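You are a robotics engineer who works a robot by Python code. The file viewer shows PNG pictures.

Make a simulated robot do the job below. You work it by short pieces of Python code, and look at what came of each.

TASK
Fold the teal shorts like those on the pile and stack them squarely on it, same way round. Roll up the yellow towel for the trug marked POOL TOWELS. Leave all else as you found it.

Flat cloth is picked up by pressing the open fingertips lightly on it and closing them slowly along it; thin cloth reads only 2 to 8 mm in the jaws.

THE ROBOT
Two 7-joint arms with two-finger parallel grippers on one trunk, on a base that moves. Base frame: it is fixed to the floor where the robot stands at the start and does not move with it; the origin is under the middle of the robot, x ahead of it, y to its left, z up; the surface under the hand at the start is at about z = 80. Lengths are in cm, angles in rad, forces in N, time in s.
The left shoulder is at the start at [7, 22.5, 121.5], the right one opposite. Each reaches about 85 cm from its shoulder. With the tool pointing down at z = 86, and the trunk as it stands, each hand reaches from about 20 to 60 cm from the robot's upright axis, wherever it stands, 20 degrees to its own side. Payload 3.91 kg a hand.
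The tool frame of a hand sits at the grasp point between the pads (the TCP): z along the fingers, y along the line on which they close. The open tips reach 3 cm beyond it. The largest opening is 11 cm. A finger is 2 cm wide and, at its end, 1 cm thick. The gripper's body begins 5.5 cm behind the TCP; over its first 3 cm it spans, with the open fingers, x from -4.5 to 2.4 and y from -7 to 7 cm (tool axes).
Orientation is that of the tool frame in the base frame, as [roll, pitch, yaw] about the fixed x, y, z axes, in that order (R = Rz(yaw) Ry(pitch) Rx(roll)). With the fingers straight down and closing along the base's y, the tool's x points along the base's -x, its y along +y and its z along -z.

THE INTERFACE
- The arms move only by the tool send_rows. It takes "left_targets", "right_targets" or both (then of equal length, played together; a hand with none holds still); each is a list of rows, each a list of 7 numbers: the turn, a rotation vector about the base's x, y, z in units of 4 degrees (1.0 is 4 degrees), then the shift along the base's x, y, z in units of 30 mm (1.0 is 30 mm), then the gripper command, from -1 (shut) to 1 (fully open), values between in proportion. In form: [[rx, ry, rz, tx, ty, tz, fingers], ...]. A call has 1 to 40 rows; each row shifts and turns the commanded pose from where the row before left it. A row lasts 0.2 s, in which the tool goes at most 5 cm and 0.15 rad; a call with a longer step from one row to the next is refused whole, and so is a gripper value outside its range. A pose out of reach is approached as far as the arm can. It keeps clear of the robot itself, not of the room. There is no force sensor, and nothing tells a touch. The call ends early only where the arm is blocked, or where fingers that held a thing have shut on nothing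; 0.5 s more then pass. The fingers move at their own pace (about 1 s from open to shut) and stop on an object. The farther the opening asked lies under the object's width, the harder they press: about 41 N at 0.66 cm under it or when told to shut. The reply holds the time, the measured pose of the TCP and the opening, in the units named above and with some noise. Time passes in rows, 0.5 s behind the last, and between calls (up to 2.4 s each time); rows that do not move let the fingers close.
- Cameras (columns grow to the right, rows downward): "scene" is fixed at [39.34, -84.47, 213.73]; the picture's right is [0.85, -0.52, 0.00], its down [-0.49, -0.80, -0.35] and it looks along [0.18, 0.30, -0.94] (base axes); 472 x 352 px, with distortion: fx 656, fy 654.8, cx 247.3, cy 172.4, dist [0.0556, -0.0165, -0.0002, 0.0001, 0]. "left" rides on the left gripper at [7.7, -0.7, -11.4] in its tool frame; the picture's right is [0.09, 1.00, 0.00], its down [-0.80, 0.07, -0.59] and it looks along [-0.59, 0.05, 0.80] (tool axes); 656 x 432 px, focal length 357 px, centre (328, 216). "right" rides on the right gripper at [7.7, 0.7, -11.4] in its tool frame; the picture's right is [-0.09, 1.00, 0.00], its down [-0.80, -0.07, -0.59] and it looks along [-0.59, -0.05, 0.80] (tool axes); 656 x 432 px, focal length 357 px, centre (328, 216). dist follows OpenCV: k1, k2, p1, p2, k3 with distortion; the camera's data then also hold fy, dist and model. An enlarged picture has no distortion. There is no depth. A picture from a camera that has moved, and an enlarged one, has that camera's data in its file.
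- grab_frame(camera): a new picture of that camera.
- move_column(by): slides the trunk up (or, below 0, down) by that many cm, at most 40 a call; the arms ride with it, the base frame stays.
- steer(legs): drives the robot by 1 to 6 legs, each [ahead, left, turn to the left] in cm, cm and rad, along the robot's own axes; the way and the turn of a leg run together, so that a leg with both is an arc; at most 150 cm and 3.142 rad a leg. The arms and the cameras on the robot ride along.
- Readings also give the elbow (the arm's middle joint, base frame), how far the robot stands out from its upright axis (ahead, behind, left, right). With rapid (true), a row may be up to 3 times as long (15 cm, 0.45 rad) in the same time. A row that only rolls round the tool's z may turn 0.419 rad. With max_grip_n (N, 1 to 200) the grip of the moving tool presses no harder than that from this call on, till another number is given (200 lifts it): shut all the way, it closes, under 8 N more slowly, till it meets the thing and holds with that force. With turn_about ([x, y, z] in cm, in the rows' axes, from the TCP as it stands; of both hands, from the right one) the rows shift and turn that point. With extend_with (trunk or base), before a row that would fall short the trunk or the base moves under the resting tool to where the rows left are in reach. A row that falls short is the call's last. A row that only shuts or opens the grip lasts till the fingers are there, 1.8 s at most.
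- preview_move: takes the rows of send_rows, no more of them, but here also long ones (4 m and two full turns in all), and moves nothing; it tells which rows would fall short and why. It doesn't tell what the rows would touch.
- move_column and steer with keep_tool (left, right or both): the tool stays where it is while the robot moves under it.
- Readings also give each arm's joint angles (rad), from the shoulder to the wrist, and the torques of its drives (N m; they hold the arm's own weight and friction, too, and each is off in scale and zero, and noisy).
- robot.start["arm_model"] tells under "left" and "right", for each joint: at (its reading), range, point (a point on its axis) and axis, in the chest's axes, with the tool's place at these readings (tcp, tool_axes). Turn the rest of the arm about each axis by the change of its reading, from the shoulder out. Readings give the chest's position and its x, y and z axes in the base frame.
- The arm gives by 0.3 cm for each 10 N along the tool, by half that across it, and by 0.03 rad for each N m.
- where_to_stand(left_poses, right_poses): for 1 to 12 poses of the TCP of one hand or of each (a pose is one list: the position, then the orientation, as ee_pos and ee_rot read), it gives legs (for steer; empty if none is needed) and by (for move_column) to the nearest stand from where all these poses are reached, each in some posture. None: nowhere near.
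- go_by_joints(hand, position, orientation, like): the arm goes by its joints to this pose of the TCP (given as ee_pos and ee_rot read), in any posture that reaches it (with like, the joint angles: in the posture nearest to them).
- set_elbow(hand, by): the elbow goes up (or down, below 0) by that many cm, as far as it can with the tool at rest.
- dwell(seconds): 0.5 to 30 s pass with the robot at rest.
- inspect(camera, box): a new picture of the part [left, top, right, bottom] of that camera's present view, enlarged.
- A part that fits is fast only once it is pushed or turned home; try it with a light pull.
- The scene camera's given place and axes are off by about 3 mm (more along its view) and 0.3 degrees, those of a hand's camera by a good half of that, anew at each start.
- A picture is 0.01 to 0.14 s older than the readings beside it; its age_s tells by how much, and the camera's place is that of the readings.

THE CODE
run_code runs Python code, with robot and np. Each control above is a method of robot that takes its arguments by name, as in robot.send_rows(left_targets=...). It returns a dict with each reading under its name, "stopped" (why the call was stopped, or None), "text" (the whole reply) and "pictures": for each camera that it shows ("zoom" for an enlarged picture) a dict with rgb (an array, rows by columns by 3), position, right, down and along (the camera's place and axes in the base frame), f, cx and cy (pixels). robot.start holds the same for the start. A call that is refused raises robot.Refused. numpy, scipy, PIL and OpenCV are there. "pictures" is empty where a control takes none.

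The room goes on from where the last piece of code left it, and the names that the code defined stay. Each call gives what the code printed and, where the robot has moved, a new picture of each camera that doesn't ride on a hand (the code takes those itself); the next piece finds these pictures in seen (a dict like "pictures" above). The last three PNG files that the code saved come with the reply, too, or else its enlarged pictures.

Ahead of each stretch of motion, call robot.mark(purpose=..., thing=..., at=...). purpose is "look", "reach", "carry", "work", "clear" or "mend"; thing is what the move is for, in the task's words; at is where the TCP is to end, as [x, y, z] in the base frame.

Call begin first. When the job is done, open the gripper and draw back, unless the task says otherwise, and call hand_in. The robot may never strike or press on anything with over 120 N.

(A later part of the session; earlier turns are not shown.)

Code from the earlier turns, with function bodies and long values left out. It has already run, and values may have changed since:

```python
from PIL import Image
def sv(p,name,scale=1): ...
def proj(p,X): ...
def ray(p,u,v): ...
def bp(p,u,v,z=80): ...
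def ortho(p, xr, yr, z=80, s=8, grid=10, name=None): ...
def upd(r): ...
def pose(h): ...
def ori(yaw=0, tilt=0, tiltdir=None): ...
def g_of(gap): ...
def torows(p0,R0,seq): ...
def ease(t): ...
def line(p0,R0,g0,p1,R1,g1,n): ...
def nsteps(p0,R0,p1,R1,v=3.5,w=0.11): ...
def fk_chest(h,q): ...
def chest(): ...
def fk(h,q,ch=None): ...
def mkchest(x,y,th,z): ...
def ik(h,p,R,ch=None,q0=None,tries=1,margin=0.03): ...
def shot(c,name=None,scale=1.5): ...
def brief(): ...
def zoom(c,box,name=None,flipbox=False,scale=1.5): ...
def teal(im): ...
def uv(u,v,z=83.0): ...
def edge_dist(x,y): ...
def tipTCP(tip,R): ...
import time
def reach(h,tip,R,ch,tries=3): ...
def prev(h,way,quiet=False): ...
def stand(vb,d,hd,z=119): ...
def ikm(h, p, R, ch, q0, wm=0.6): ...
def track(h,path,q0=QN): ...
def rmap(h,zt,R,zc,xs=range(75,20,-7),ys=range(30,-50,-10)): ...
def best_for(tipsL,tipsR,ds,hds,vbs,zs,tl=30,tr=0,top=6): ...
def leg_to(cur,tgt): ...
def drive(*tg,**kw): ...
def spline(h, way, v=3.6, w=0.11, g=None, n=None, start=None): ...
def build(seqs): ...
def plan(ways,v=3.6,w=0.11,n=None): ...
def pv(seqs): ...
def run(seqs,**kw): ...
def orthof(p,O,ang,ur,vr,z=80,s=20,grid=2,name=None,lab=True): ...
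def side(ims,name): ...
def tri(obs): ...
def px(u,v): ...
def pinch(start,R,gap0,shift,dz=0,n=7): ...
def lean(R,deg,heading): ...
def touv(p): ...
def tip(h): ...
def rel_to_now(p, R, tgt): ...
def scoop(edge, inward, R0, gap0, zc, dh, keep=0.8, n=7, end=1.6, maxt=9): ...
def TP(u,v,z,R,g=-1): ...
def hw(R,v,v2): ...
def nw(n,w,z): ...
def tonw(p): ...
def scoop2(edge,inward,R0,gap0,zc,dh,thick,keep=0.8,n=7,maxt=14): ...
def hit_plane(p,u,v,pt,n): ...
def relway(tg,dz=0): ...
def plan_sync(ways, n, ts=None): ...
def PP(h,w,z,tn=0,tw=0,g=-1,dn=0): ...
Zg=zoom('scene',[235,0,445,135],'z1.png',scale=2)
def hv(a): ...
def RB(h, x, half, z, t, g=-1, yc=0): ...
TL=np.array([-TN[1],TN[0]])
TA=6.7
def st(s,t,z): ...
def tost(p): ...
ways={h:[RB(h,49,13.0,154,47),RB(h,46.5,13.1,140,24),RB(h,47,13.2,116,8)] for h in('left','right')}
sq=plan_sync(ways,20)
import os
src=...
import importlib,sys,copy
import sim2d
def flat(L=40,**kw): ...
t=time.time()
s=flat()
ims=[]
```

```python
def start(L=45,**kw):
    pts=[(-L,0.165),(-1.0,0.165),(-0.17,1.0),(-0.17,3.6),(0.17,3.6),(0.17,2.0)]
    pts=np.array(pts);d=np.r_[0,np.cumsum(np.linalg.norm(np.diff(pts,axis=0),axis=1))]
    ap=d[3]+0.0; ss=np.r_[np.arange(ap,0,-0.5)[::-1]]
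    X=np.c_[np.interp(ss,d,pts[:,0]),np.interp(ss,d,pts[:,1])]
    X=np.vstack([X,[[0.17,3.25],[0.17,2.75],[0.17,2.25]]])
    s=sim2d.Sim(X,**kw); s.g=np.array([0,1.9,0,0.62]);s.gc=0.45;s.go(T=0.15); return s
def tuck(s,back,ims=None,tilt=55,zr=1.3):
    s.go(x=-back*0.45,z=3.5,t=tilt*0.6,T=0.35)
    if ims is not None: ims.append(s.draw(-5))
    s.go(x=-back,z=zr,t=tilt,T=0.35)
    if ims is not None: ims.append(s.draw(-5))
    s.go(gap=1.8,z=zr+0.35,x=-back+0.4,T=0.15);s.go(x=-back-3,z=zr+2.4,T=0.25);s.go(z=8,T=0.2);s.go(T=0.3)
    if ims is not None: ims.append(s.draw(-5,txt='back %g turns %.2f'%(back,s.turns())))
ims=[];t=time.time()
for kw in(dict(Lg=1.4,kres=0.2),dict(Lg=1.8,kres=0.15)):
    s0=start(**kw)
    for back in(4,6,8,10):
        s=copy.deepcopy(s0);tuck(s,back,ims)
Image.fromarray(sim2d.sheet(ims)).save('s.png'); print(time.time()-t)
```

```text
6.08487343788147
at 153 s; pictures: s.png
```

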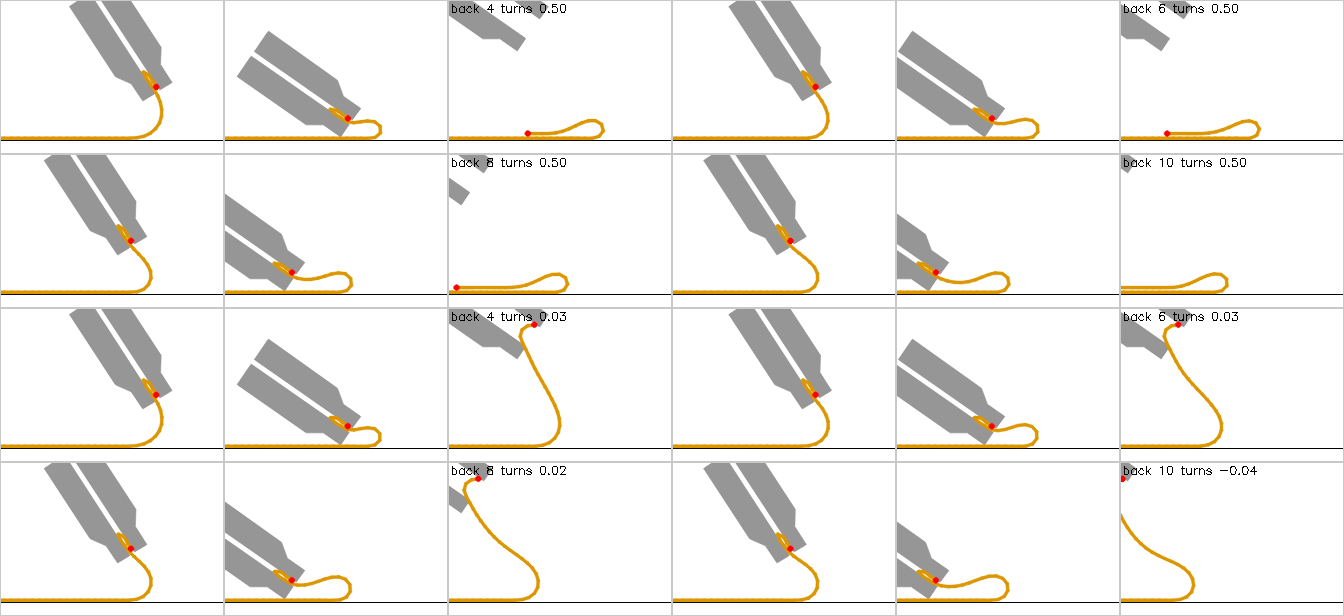

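```python
def ext(s):
    m=s.x[:,1]>0.42; X=s.x[m]; return X[:,0].min()-0.17,s.x[:,0].max()+0.17,s.x[:,1].max()+0.17
def tuck(s,back,ims=None,tilt=55,zr=1.3):
    s.go(x=-back*0.45,z=3.5,t=tilt*0.6,T=0.35); s.go(x=-back,z=zr,t=tilt,T=0.35)
    s.go(gap=4,z=zr+1.3,x=-back+0.6,T=0.25);s.go(x=-back-3,z=zr+3.5,T=0.25);s.go(z=9,T=0.2);s.go(T=0.2)
    if ims is not None: ims.append(s.draw(txt='back %g turns %.2f'%(back,s.turns())))
def lowz(t,gap):
    # height of the tips' middle at which the lower finger just touches down
    a=np.radians(abs(t)); return (gap/2+0.85)*np.sin(a)+0.05
def stroke(s,ims=None,t0=-25,t1=55,sq=0.6,F=60,lift=0.0,roll=1.0,op=1.6,show=(0,1,2,3)):
    a,b,H=ext(s); w=b-a; cx=(a+b)/2
    # straddle upright, both tips down, then lean back while closing
    gp=w+1.0; s.g=np.array([cx,H+1,0,gp]);s.gc=gp; s.Fmax=F
    s.go(z=0.42,T=0.2)
    if ims is not None and 0 in show: ims.append(s.draw(cx-1,txt='w %.1f h %.1f'%(w,H)))
    gq=max(1.2,sq*(w+H)/2); sh=(gp-gq)/2*0.8
    s.go(x=cx-sh-0.6*np.sin(np.radians(-t0)),z=max(0.42,lowz(t0,gq)),t=t0,gap=gq,T=0.45); gq=s.g[3]
    if ims is not None and 1 in show: ims.append(s.draw(cx-1,txt='gap %.1f'%gq))
    x0=s.g[0]; a2,b2,H2=ext(s); c0=np.array([(x0+H2/2*np.tan(np.radians(-t0))),H2/2]); dep=np.linalg.norm(c0-s.g[:2])
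    Rr=(gq+H2)/4; n=6
    for i in range(1,n+1):
        t=t0+(t1-t0)*i/n; tr=np.radians(t)
        x=c0[0]-roll*Rr*np.radians(t-t0)+dep*np.sin(tr); z=max(Rr+lift-dep*np.cos(tr),lowz(t,gq)+0.35*(t>0))
        g0=s.g.copy(); k=int(0.08/s.dt)
        for j in range(1,k+1):
            g=g0+(np.array([x,z,t,g0[3]])-g0)*j/k; g[3]=s.gc; s.step(g)
    if ims is not None and 2 in show: ims.append(s.draw(cx-1,txt='%.2f'%s.turns()))
    zz,yy=s.frame(s.g); p=s.g[:2]+yy*op/2
    s.go(x=p[0],z=p[1],gap=gq+op,T=0.15); p=s.g[:2]-zz*4.5; s.go(x=p[0],z=p[1],T=0.25); s.go(z=12,T=0.1); s.go(T=0.25)
    if ims is not None and 3 in show: ims.append(s.draw(cx-1,txt='after %.2f'%s.turns()))
t=time.time();ims=[]
s=start(L=60,Lg=1.6,kres=0.2); tuck(s,4.0); sT=copy.deepcopy(s)
for i in range(9): stroke(s,ims)
Image.fromarray(sim2d.sheet(ims,8)).save('s.png'); print(time.time()-t)
```

```text
10.006839752197266
at 153 s; pictures: s.png
```

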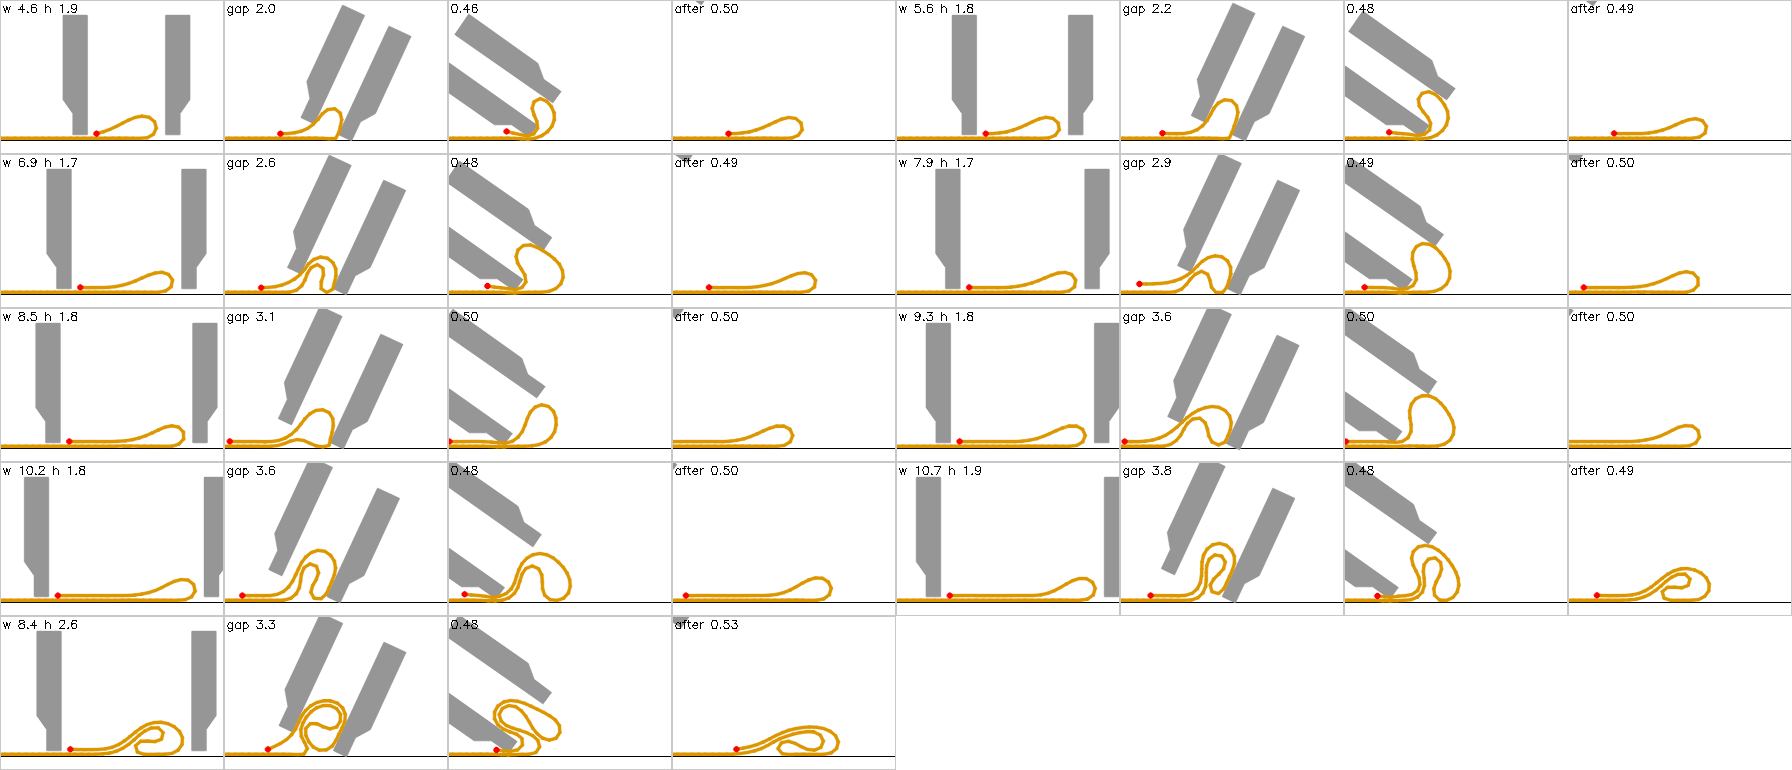

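```python
def near(s,xn,zn,t,gap,T):
    # move so that the near finger's inner tip corner goes to (xn,zn); linear in these terms
    z_,y_=s.frame(s.g); n0=s.g[:2]-y_*s.g[3]/2; t0=s.g[2]; g0=s.g[3]; k=int(T/s.dt)
    for j in range(1,k+1):
        a=j/k; tt=t0+(t-t0)*a; gc=g0+(gap-g0)*a if gap is not None else s.gc; n=n0+(np.array([xn,zn])-n0)*a
        ga=s.g[3]; y=np.array([np.cos(np.radians(tt)),np.sin(np.radians(tt))]); c=n+y*ga/2
        s.step([c[0],c[1],tt,gc])
    if gap is not None: s.gc=gap
def nz(t): return 0.36+max(0,0.8*np.sin(np.radians(t)))+max(0,(t-55)*0.035)
def release(s,op=1.5):
    z_,y_=s.frame(s.g); n=s.g[:2]-y_*s.g[3]/2
    near(s,n[0],n[1],s.g[2],s.g[3]+op,0.15); p=s.g[:2]-z_*4.5; s.go(x=p[0],z=p[1],T=0.25); s.go(z=12,T=0.1); s.go(T=0.25)
def squeeze_roll(s,ims=None,t0=-4,sq=0.55,F=60,t1=25,t2=55,pull=0.5,up=0.0):
    a,b,H=ext(s); w=b-a; cx=(a+b)/2; gp=w+0.8; s.Fmax=F
    s.g=np.array([cx,H+1,t0,gp]);s.gc=gp
    near(s,a-0.4,0.36,-np.degrees(0.3/gp),None,0.2)
    if ims is not None: ims.append(s.draw(cx-1,txt='w %.1f h %.1f'%(w,H)))
    gq=max(1.2,sq*(w+H)/2)
    near(s,a-0.4,nz(0),0,(gp+gq)/2,0.2)
    near(s,a-0.4,nz(t1),t1,gq,0.25)
    if ims is not None: ims.append(s.draw(cx-1,txt='gap %.1f'%s.g[3]))
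    near(s,a-0.4-pull*w/2,nz(t2)+up,(t1+t2)/2,None,0.2);near(s,a-0.4-pull*w,nz(t2),t2,None,0.2)
    if ims is not None: ims.append(s.draw(cx-1,txt='%.2f'%s.turns()))
    release(s)
    if ims is not None: ims.append(s.draw(cx-1,txt='after %.2f'%s.turns()))
def flip(s,ims=None,bite=3.0,F=80,t2=55,hh=1.0,fw=0.5):
    a,b,H=ext(s); w=b-a; cx=(a+b)/2; s.Fmax=F
    xn=b-bite; nl=int(((s.x[1:,0]-xn)*(s.x[:-1,0]-xn)<=0).sum()); zn=nl*0.32; gp=bite+0.4; t0=-np.degrees(np.arcsin(min(0.5,zn/gp)))
    s.g=np.array([xn+gp/2,H+2,t0,gp]);s.gc=gp
    near(s,xn,zn,t0,None,0.2)
    if ims is not None: ims.append(s.draw(cx-1,txt='w %.1f h %.1f'%(w,H)))
    near(s,xn,zn,min(t0,-15),0.4,0.4); near(s,xn,zn,min(t0,-15),None,0.05)
    near(s,xn-0.3*(xn-a),zn+hh*(xn-a)+0.5,15,None,0.25)
    if ims is not None: ims.append(s.draw(cx-1,txt='gap %.1f'%s.g[3]))
    near(s,a-0.5*fw*w,zn+hh*(xn-a)*0.8+0.5,40,None,0.25)
    near(s,a-fw*w,nz(t2),t2,None,0.25)
    if ims is not None: ims.append(s.draw(cx-1,txt='%.2f'%s.turns()))
    release(s,2)
    if ims is not None: ims.append(s.draw(cx-1,txt='after %.2f'%s.turns()))
t=time.time();ims=[]
s=copy.deepcopy(sT)
for i in range(6): squeeze_roll(s,ims)
s=copy.deepcopy(sT)
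for i in range(6): flip(s,ims)
Image.fromarray(sim2d.sheet(ims,8)).save('s.png'); print(time.time()-t)
```

```text
12.907856702804565
at 153 s; pictures: s.png
```

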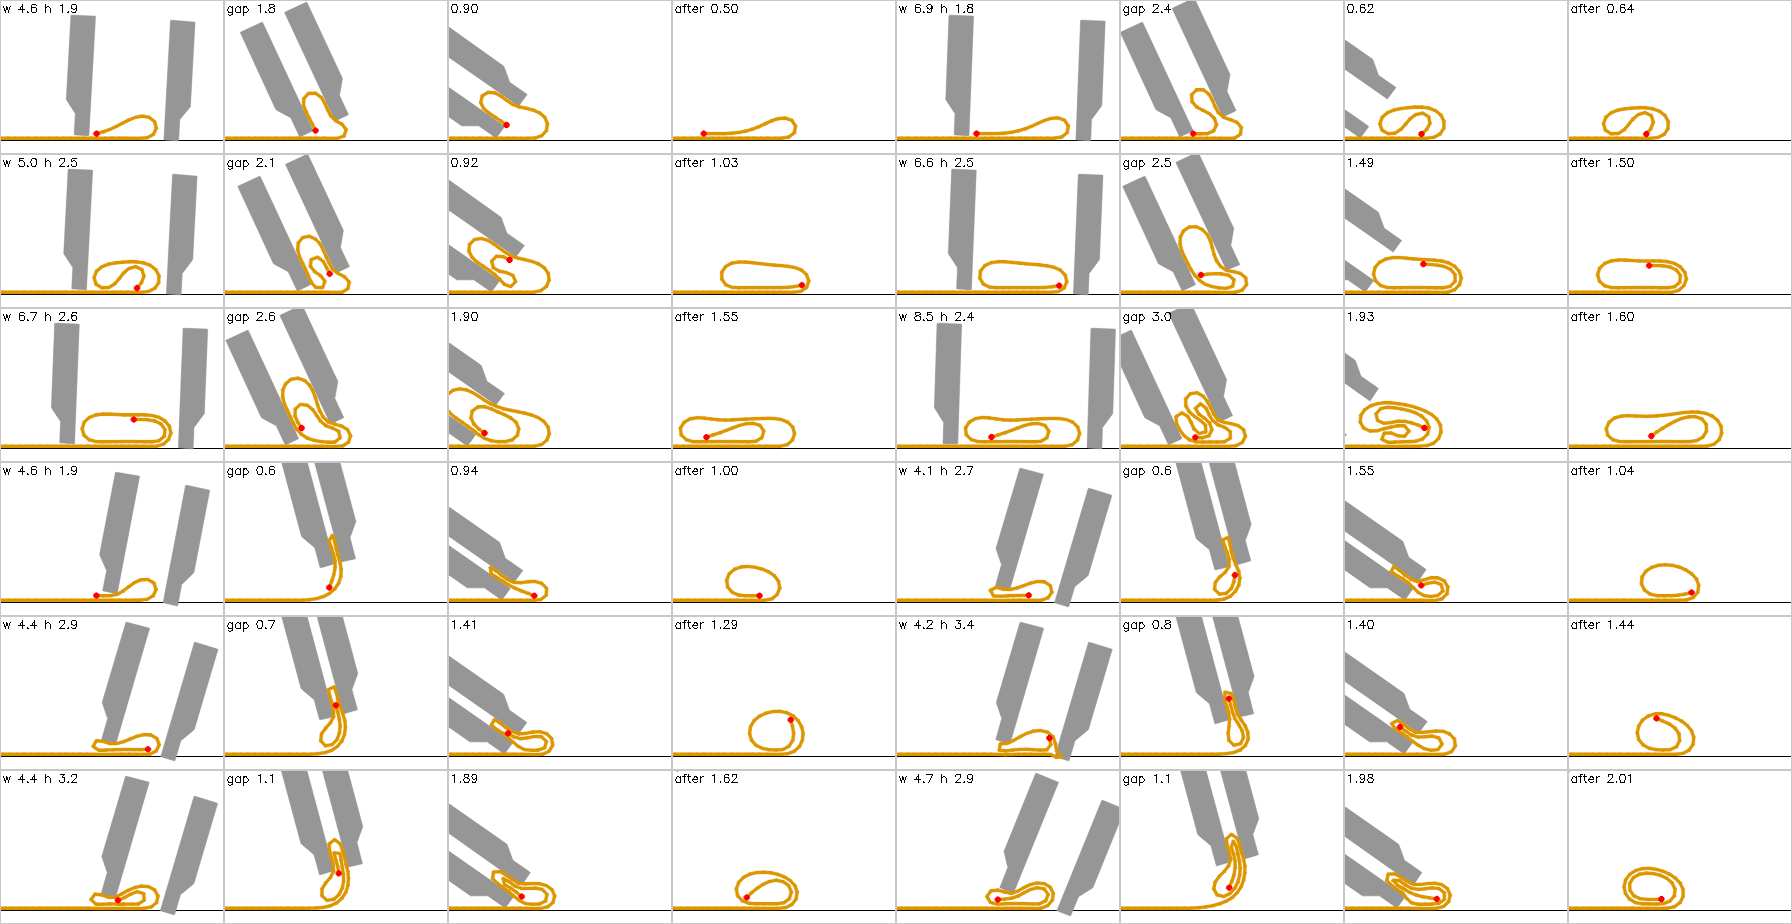

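```python
s=copy.deepcopy(sT); ST=[]
for i in range(6): flip(s); ST.append(copy.deepcopy(s))
def push(s,ims,t=0,zt=1.0,D=12,muf=None):
    a,b,H=ext(s); 
    if muf is not None: s.muf=muf
    s.g=np.array([b+3.5,zt,t,0.]);s.gc=0
    for k in range(3):
        s.go(x=s.g[0]-(D+1.5)/3,T=0.5); ims.append(s.draw(txt='push t%d z%.1f %.2f'%(t,zt,s.turns())))
    s.go(z=12,x=s.g[0]+1,T=0.2);s.go(T=0.3); ims.append(s.draw(txt='after %.2f'%s.turns()))
t=time.time();ims=[]
for k in(1,5):
  for tt,zt,mf in((0,1.0,0.9),(0,1.0,0.4),(-30,1.0,0.9),(0,2.0,0.9),(30,2.0,0.9),(30,2.0,0.4)):
    s=copy.deepcopy(ST[k]); push(s,ims,tt,zt,muf=mf)
Image.fromarray(sim2d.sheet(ims,8)).save('s.png'); print(time.time()-t)
```

```text
13.156930446624756
at 153 s; pictures: s.png
```

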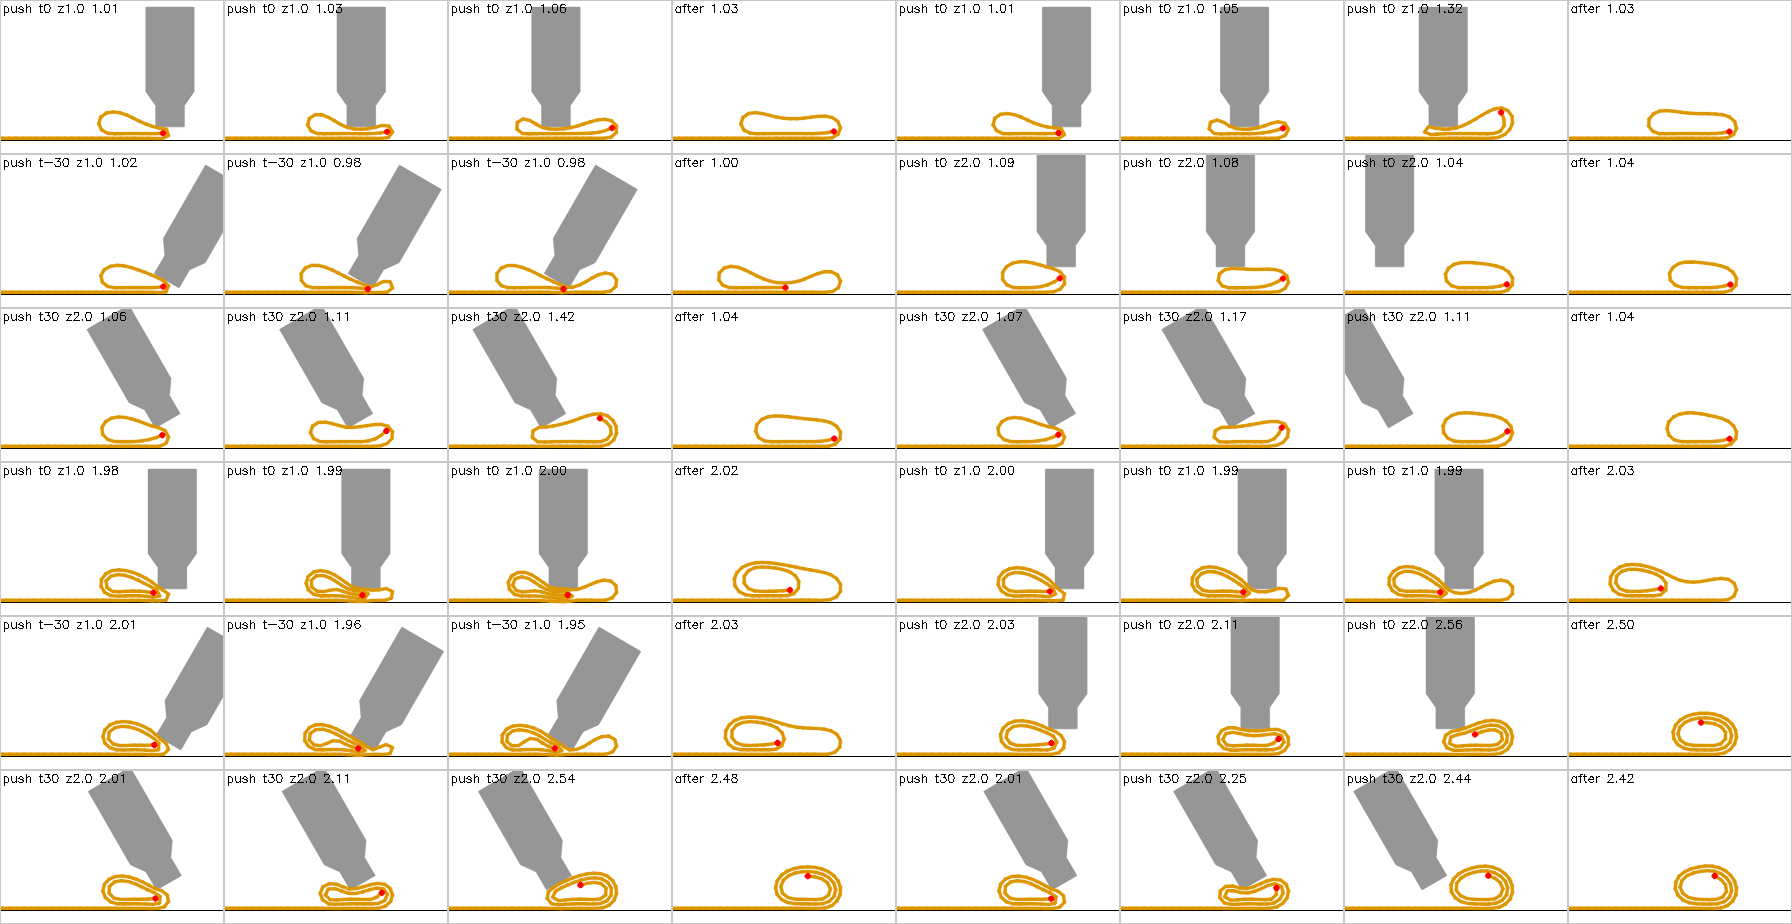

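```python
def used(s): return (np.nonzero(s.x[:,1]>0.3)[0][0]*-1+s.N)*0.5
def sweep(s,ims=None,t=20,fr=0.6,ex=0.0):
    a,b,H=ext(s); w=b-a; zt=fr*H+0.8*np.sin(np.radians(abs(t)))
    s.g=np.array([b+2.2,zt,t,0.]);s.gc=0
    D=2*(w+H*0.5)+1+ex
    s.go(x=b+1.2-D,T=1.0)
    s.go(z=12,x=s.g[0]-1,T=0.2);s.go(T=0.3)
def lab(s,pre=''):
    a,b,H=ext(s); return s.draw(W=12,H=8,txt='%s %.2f L%.0f %.1fx%.1f'%(pre,s.turns(),used(s),b-a,H))
t=time.time();ims=[]
for kw in(dict(Lg=1.6,kres=0.2,mu=0.6),dict(Lg=1.6,kres=0.2,mu=1.0),dict(Lg=1.25,kres=0.2,mu=0.8),dict(Lg=2.0,kres=0.2,mu=0.8),dict(Lg=1.6,kres=0.05,mu=0.8)):
    s=start(L=66,**kw); tuck(s,4.5); ims.append(lab(s,'T'))
    for i in range(3): flip(s,bite=3.0,fw=0.9,hh=1.3); ims.append(lab(s,'F'))
    for i in range(6): sweep(s); ims.append(lab(s,'S'))
Image.fromarray(sim2d.sheet(ims,10)).save('s.png'); print(time.time()-t)
```

```text
51.89748501777649
at 153 s; pictures: s.png
```

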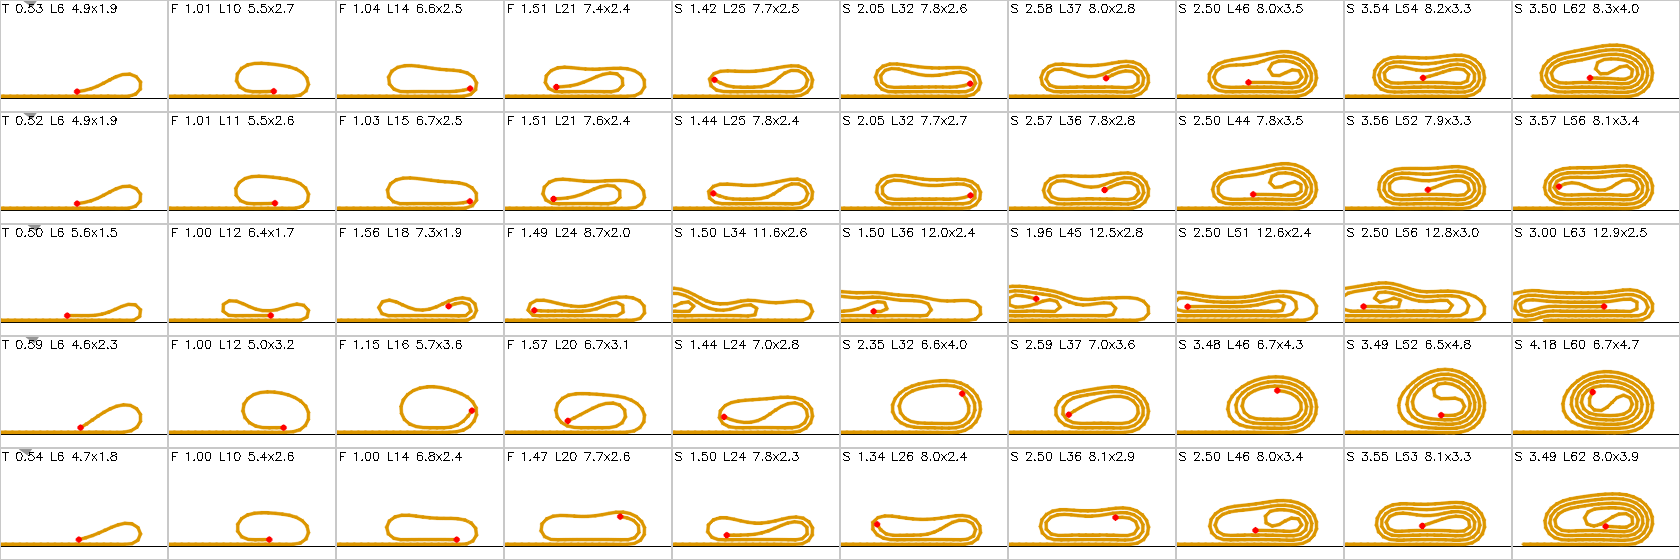

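```python
tg=[*st(-8.5,0,0)[:2],np.radians(TA)]
robot.mark(purpose='work',thing='the yellow towel',at=st(38.5,-13.2,102).tolist())
r=drive(tg); CMD={}; brief(); print(tost(tip('left')),tost(tip('right')))
A=shot('left','l.png');B=shot('right','r.png')
```

```text
t 156.3 stopped None
left [77.45, -42.12, 101.87] [3.002, 0.002, 1.686] gap 0.47 q [2.149, 0.548, -2.213, 1.983, -1.058, 0.182, 1.367] elb [57.9, -21.0, 139.9]
right [80.49, -68.34, 101.92] [-3.002, 0.002, -1.456] gap 0.44 q [2.157, 0.517, -2.222, 1.976, -1.04, 0.192, 1.384] elb [66.3, -93.2, 140.4]
base [32.72, -61.04, 0.108] chest [33.14, -60.81, 126.46] out [52.0, 26.0, 44.0, 44.0]
[38.85 13.06] [ 38.81 -13.32]
at 157 s; pictures: scene, l.png, r.png
```

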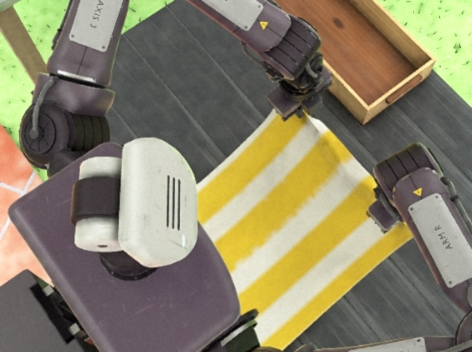

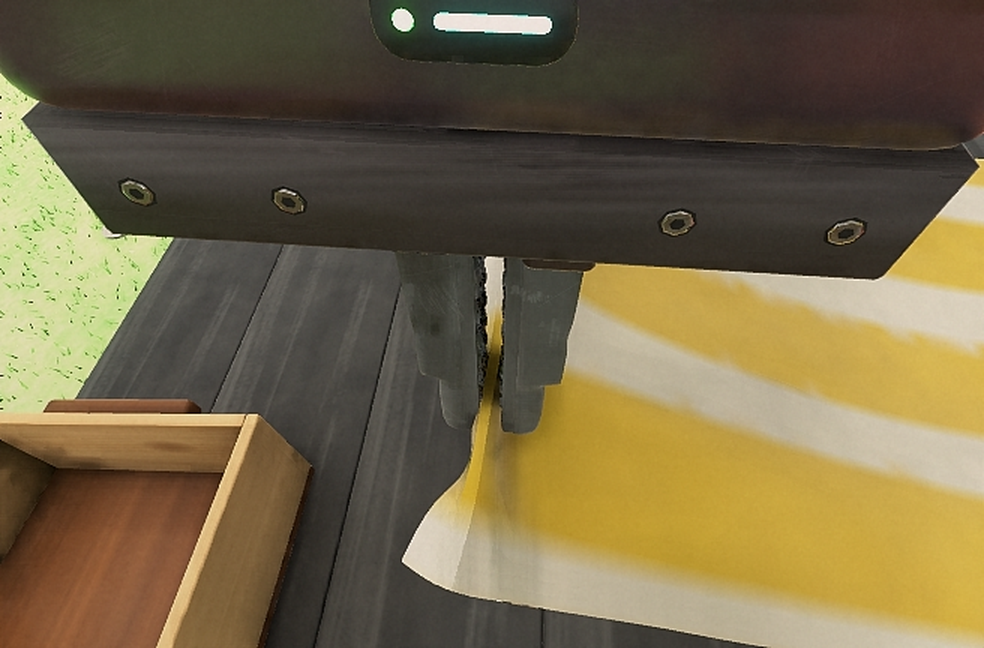

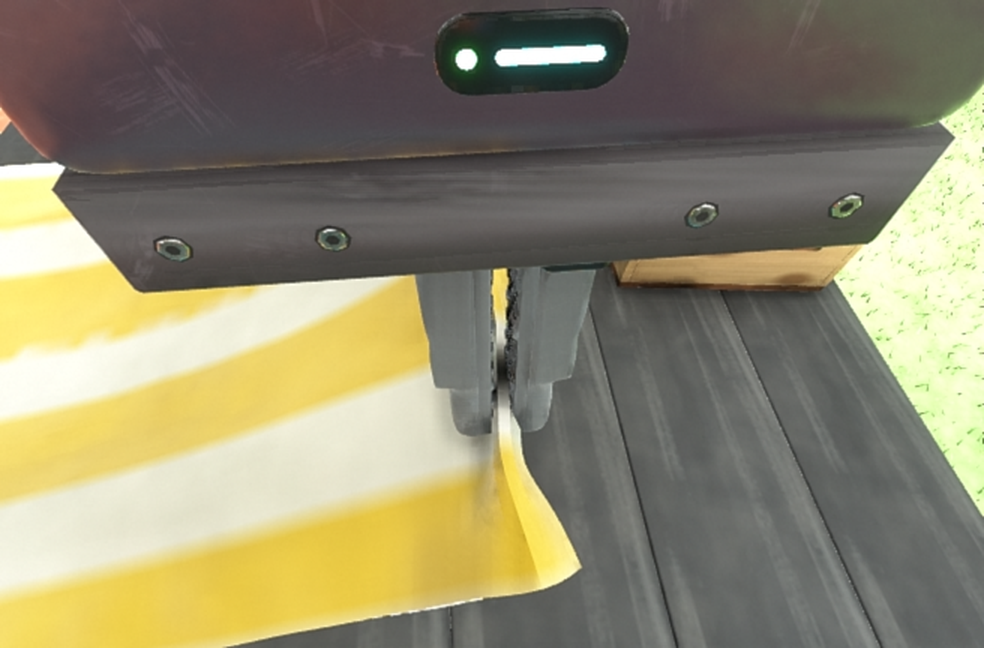

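```python
Zs=zoom('scene',[230,180,430,352],'z1.png',scale=2)
def ym(im):
    im=im.astype(int); return (im[...,0]>150)&(im[...,1]>130)
m=ym(Zs['rgb']); prof=[]
for v in range(100,350,20):
    us=np.nonzero(m[v,100:460])[0]
    if len(us): 
        X=hit_plane(Zs,us.max()+100,v,st(0,-18.7,0),np.r_[TL,0]); prof.append((tost(X)[0],round(X[2]-80,1)))
print(prof)
print('right cam',[(tost(X)[0],round(X[2]-80,1)) for X in [hit_plane(B,*px(u,v),st(0,-18.7,0),np.r_[TL,0]) for u,v in((575,572),(500,596),(400,615),(300,637),(255,647))]])
print('trug corner',tost(bp(Zg,577/2,611/2,80)),tost(bp(Zg,866/2,392/2,80)),tost(bp(B,*px(616,285),80)),tost(bp(B,*px(826,289),80)))
print(tri([(Zg,606/2,535/2),(A,*px(262,416))]),tri([(Zg,577/2,611/2),(A,*px(314,468))]))
```

```text
[(np.float64(68.22), np.float64(-43.4)), (np.float64(101.44), np.float64(-132.0)), (np.float64(218.68), np.float64(-441.6)), (np.float64(-2047.49), np.float64(5555.6)), (np.float64(-179.8), np.float64(613.0)), (np.float64(26.62), np.float64(15.8)), (np.float64(24.57), np.float64(13.1)), (np.float64(22.44), np.float64(10.3)), (np.float64(19.93), np.float64(8.6)), (np.float64(17.66), np.float64(5.6)), (np.float64(15.3), np.float64(2.4)), (np.float64(-27.16), np.float64(217.5)), (np.float64(-23.13), np.float64(204.3))]
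right cam [(np.float64(39.7), np.float64(21.6)), (np.float64(38.44), np.float64(19.6)), (np.float64(36.15), np.float64(18.0)), (np.float64(33.45), np.float64(15.7)), (np.float64(32.04), np.float64(14.5))]
trug corner [53.79  7.69] [73.53  7.77] [54.46  8.35] [75.26  8.52]
(array([ 93.69571618, -45.34180936,  87.53793855]), [0.02, 0.02]) (array([ 93.73102947, -45.44894066,  79.53139411]), [0.21, 0.21])
at 159 s; pictures: z1.png
```

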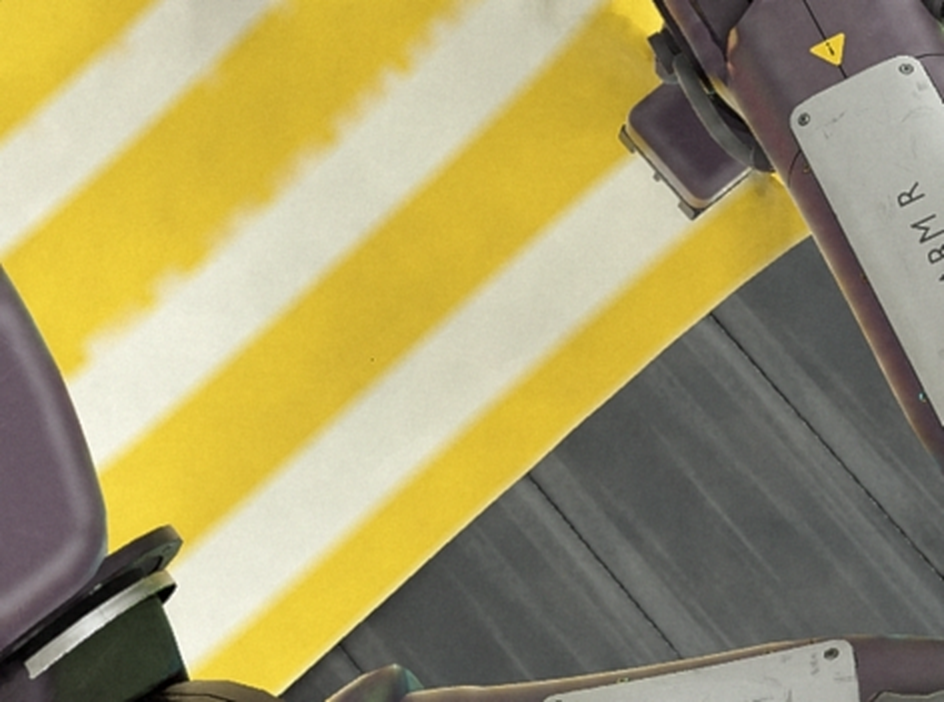

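```python
ZT=80.0
def NP(h,sn,zn,t,gap,half,g=None):
    # pose from the near finger's inner tip corner (sn along the table's depth, zn over the table), lean t, opening gap
    sg=1 if h=='left' else -1; R=lean(ori(TA-90*sg),t,TA); a=np.radians(t)
    c=st(sn+gap/2*np.cos(a),sg*half,ZT+zn+gap/2*np.sin(a))
    return (tipTCP(c,R),R,g_of(gap) if g is None else g)
HH=('left','right')
ways={h:[NP(h,40.6,10,10,0.45,13.2,-1),NP(h,41.3,4.4,22,0.45,13.2,-1),NP(h,40.0,2.6,40,0.45,13.2,-1),NP(h,38.4,1.25,50,0.45,13.2,-1)] for h in HH}
sq=plan_sync(ways,17,ts=[3,2.5,3,2.5])
if pv(sq):
    robot.mark(purpose='work',thing='the yellow towel',at=sq['right'][-1][0].tolist())
    run(sq); CMD={h:sq[h][-1][:2] for h in sq}; brief()
    A=shot('left','l.png');B=shot('right','r.png')
    Zs=zoom('scene',[250,90,450,260],'z1.png',scale=2)
```

```text
preview: every row is in reach
left err [ 0.02 -0.01 -0.02] rot 0.002 gap 0.44 q [1.513, 0.522, -2.541, 1.998, -0.023, -1.201, 0.822]
right err [0.06 0.   0.04] rot 0.004 gap 0.44 q [1.532, 0.457, -2.525, 1.986, -0.188, -1.206, 0.998]
t 163.7 stopped None
left [75.28, -42.25, 83.33] [2.269, 0.0, 1.69] gap 0.44 q [1.513, 0.522, -2.541, 1.998, -0.023, -1.201, 0.822] elb [61.5, -20.9, 123.3]
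right [78.4, -68.46, 83.39] [-2.267, -0.002, -1.457] gap 0.44 q [1.532, 0.457, -2.525, 1.986, -0.188, -1.206, 0.998] elb [70.4, -91.5, 123.8]
base [32.67, -61.05, 0.108] chest [32.83, -60.83, 126.47] out [48.0, 26.0, 44.0, 42.0]
at 164 s; pictures: scene, l.png, r.png, z1.png
```

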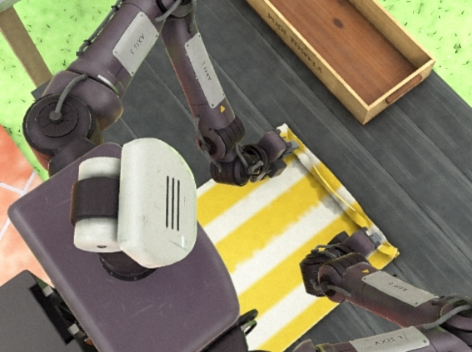

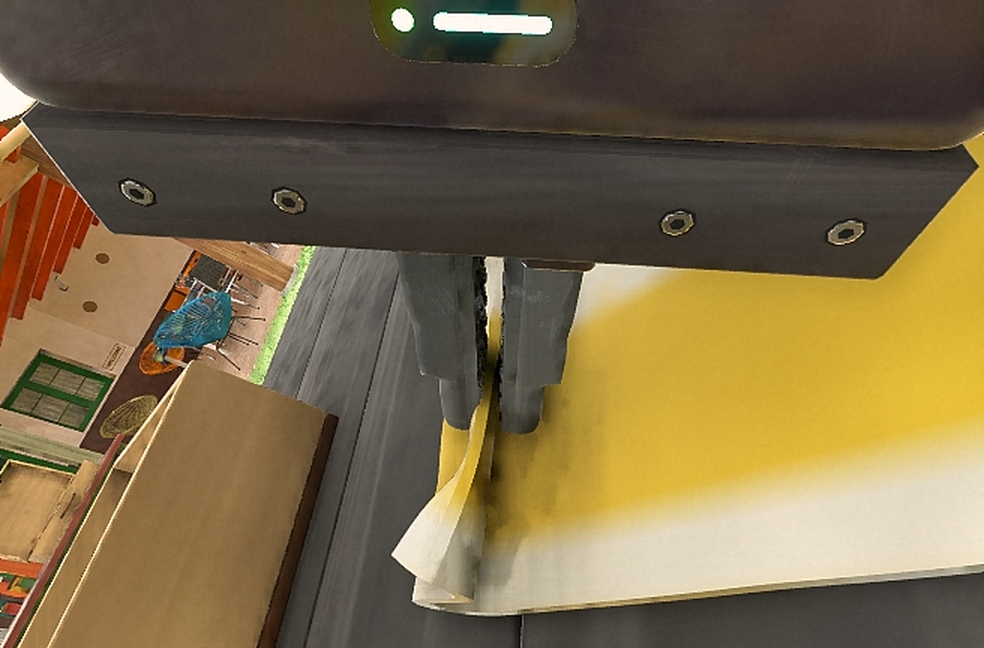

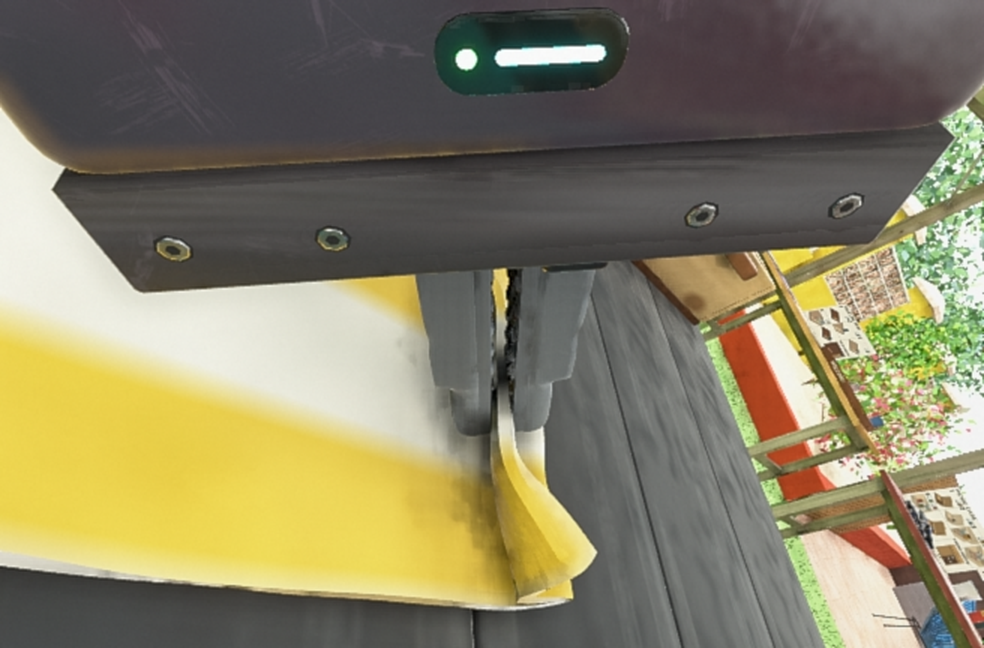

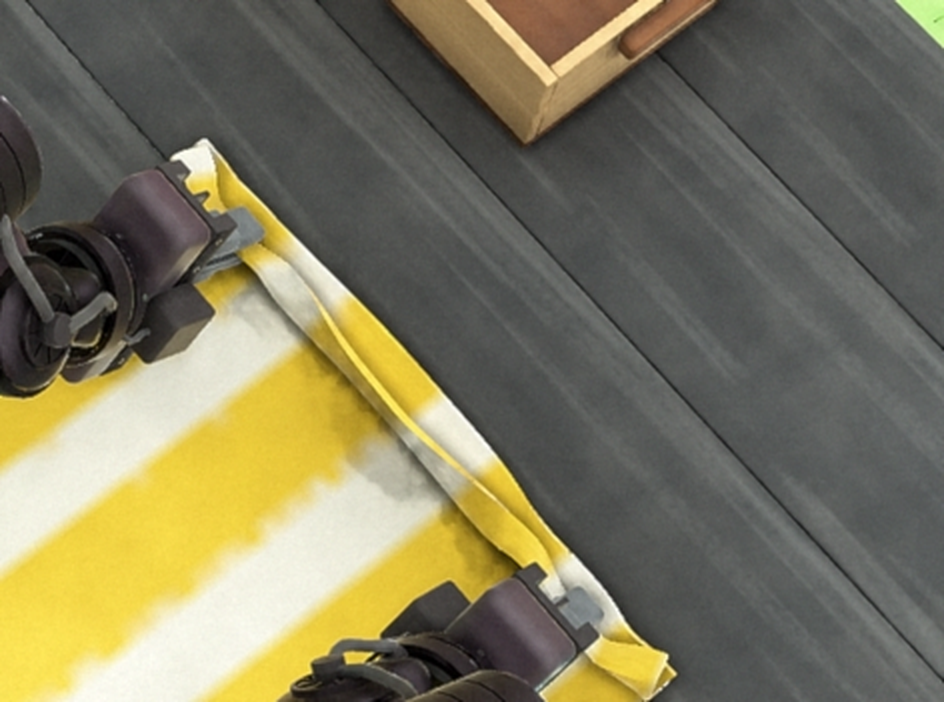

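```python
def seq_near(keys,half,cur):
    # keys: (sn,zn,t,gap,rows[,g]); straight in these terms; the pose uses the opening asked one row before, as the fingers lag
    out={h:[] for h in HH}; a=np.array([cur[h] for h in HH],float); pg=a[:,3].copy()
    for k in keys:
        b=np.array([[ (k[i][j] if hasattr(k[i],'__len__') else k[i]) for i in range(4)] for j in range(2)],float); n=k[4]
        for i in range(1,n+1):
            c=a+(b-a)*i/n
            for j,h in enumerate(HH):
                out[h].append(NP(h,c[j,0],c[j,1],c[j,2],pg[j],half if not hasattr(half,'__len__') else half[j],g=(k[5] if len(k)>5 else g_of(c[j,3]))))
            pg=c[:,3].copy()
        a=b
    return out,{h:a[j].tolist() for j,h in enumerate(HH)}
CUR={h:[38.4,1.25,50,0.45] for h in HH}
sq,nc=seq_near([(38.4,1.25,50,1.8,1),(38.3,1.3,50,3.6,3),(35.6,3.6,48,3.6,3),(35.5,6.5,25,3.6,4),(37,6.5,0,3.6,4)],13.2,CUR)
if pv(sq):
    robot.mark(purpose='clear',thing='the yellow towel',at=sq['right'][-1][0].tolist())
    run(sq); CMD={h:sq[h][-1][:2] for h in sq}; CUR=nc
    A=shot('left','l.png');B=shot('right','r.png')
    O_=st(0,0,0)[:2]
    side([orthof(A,O_,TA,(28,46),(6,22),z=81,s=30),orthof(B,O_,TA,(28,46),(-22,-6),z=81,s=30)],'o.png')
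```

```text
preview: every row is in reach
left err [0.14 0.03 0.02] rot 0.003 gap 3.59 q [1.461, 0.59, -1.765, 1.649, -1.321, -0.115, 1.061]
right err [ 0.11 -0.03 -0.03] rot 0.004 gap 3.59 q [1.499, 0.552, -1.819, 1.642, -1.292, -0.087, 1.08]
at 168 s; pictures: scene, l.png, r.png, o.png
```

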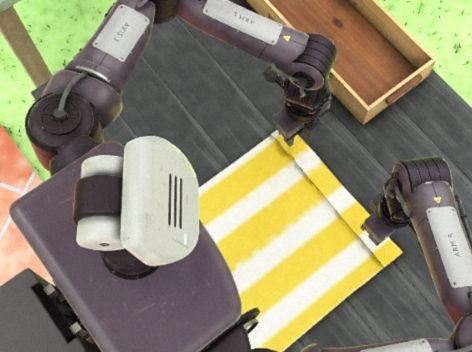

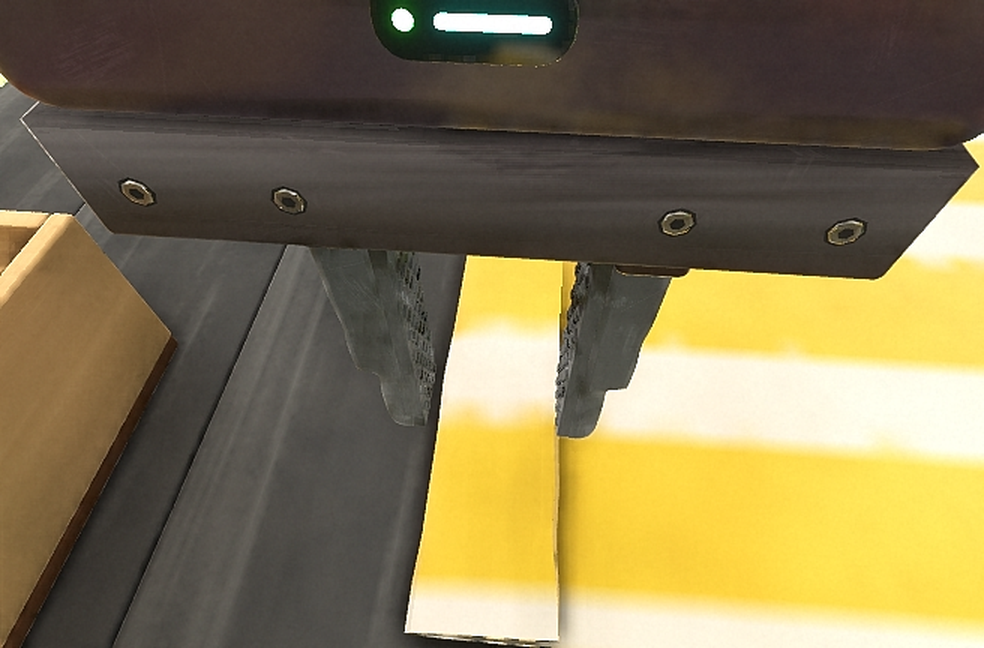

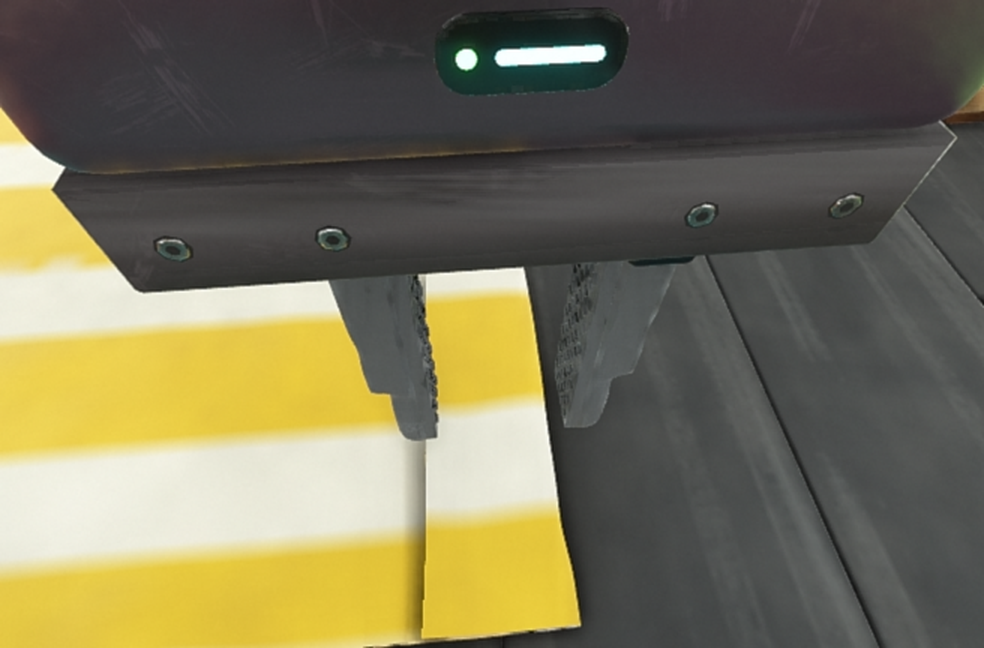

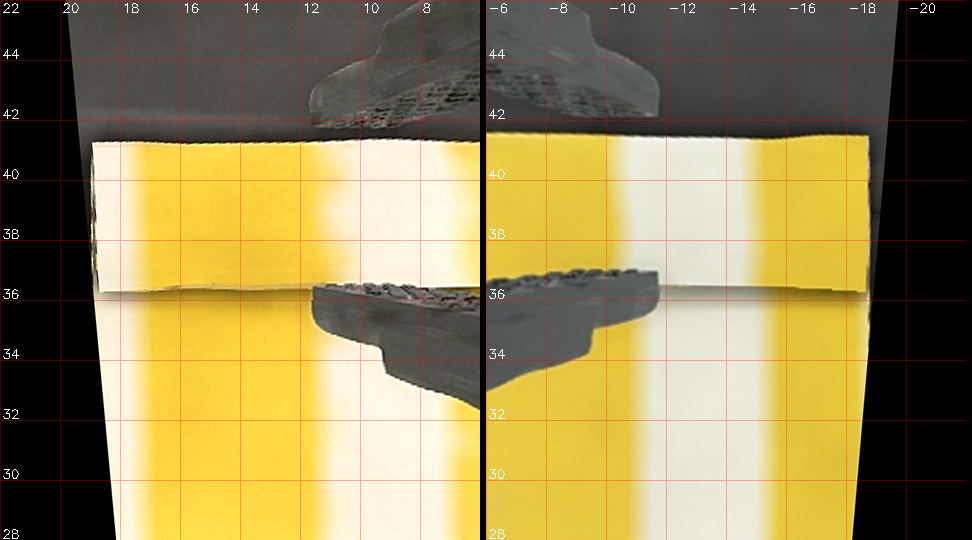

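```python
def tucked(L=66,w=5.1,**kw):
    r=0.6; n1=int((L-w-1)/0.5); pts=[(-L+w+1,0.165),(-r,0.165)]+[(-r+r*np.sin(a),0.165+r-r*np.cos(a)) for a in np.linspace(0.3,np.pi,8)]+[(-w+0.3,0.6)]
    pts=np.array(pts);d=np.r_[0,np.cumsum(np.linalg.norm(np.diff(pts,axis=0),axis=1))];ss=np.arange(d[-1],0,-0.5)[::-1]
    s=sim2d.Sim(np.c_[np.interp(ss,d,pts[:,0]),np.interp(ss,d,pts[:,1])],**kw); s.Mf=np.clip(s.ta*10,-s.M0,s.M0); s.go(T=0.4); return s
t=time.time();ims=[]
kw=dict(Lg=1.35,kres=0.2,mu=0.7)
s0=tucked(L=45,**kw); print(ext(s0))
for bite,hh,fw in((3,1.0,0.5),(3,1.0,0.25),(3,0.6,0.25),(2.5,1.0,0.25),(3.6,1.0,0.35),(3,1.0,0.05),(3.6,1.0,0.15)):
    s=copy.deepcopy(s0)
    for i in range(6): flip(s,bite=bite,fw=fw,hh=hh,t2=50); ims.append(lab(s,'%g %g %g'%(bite,hh,fw) if i==0 else ''))
Image.fromarray(sim2d.sheet(ims,6)).save('s.png'); print(time.time()-t)
```

```text
(np.float64(-4.862997827690377), np.float64(0.18799028229710044), np.float64(1.520884630121768))
46.83478355407715
at 168 s; pictures: s.png
```

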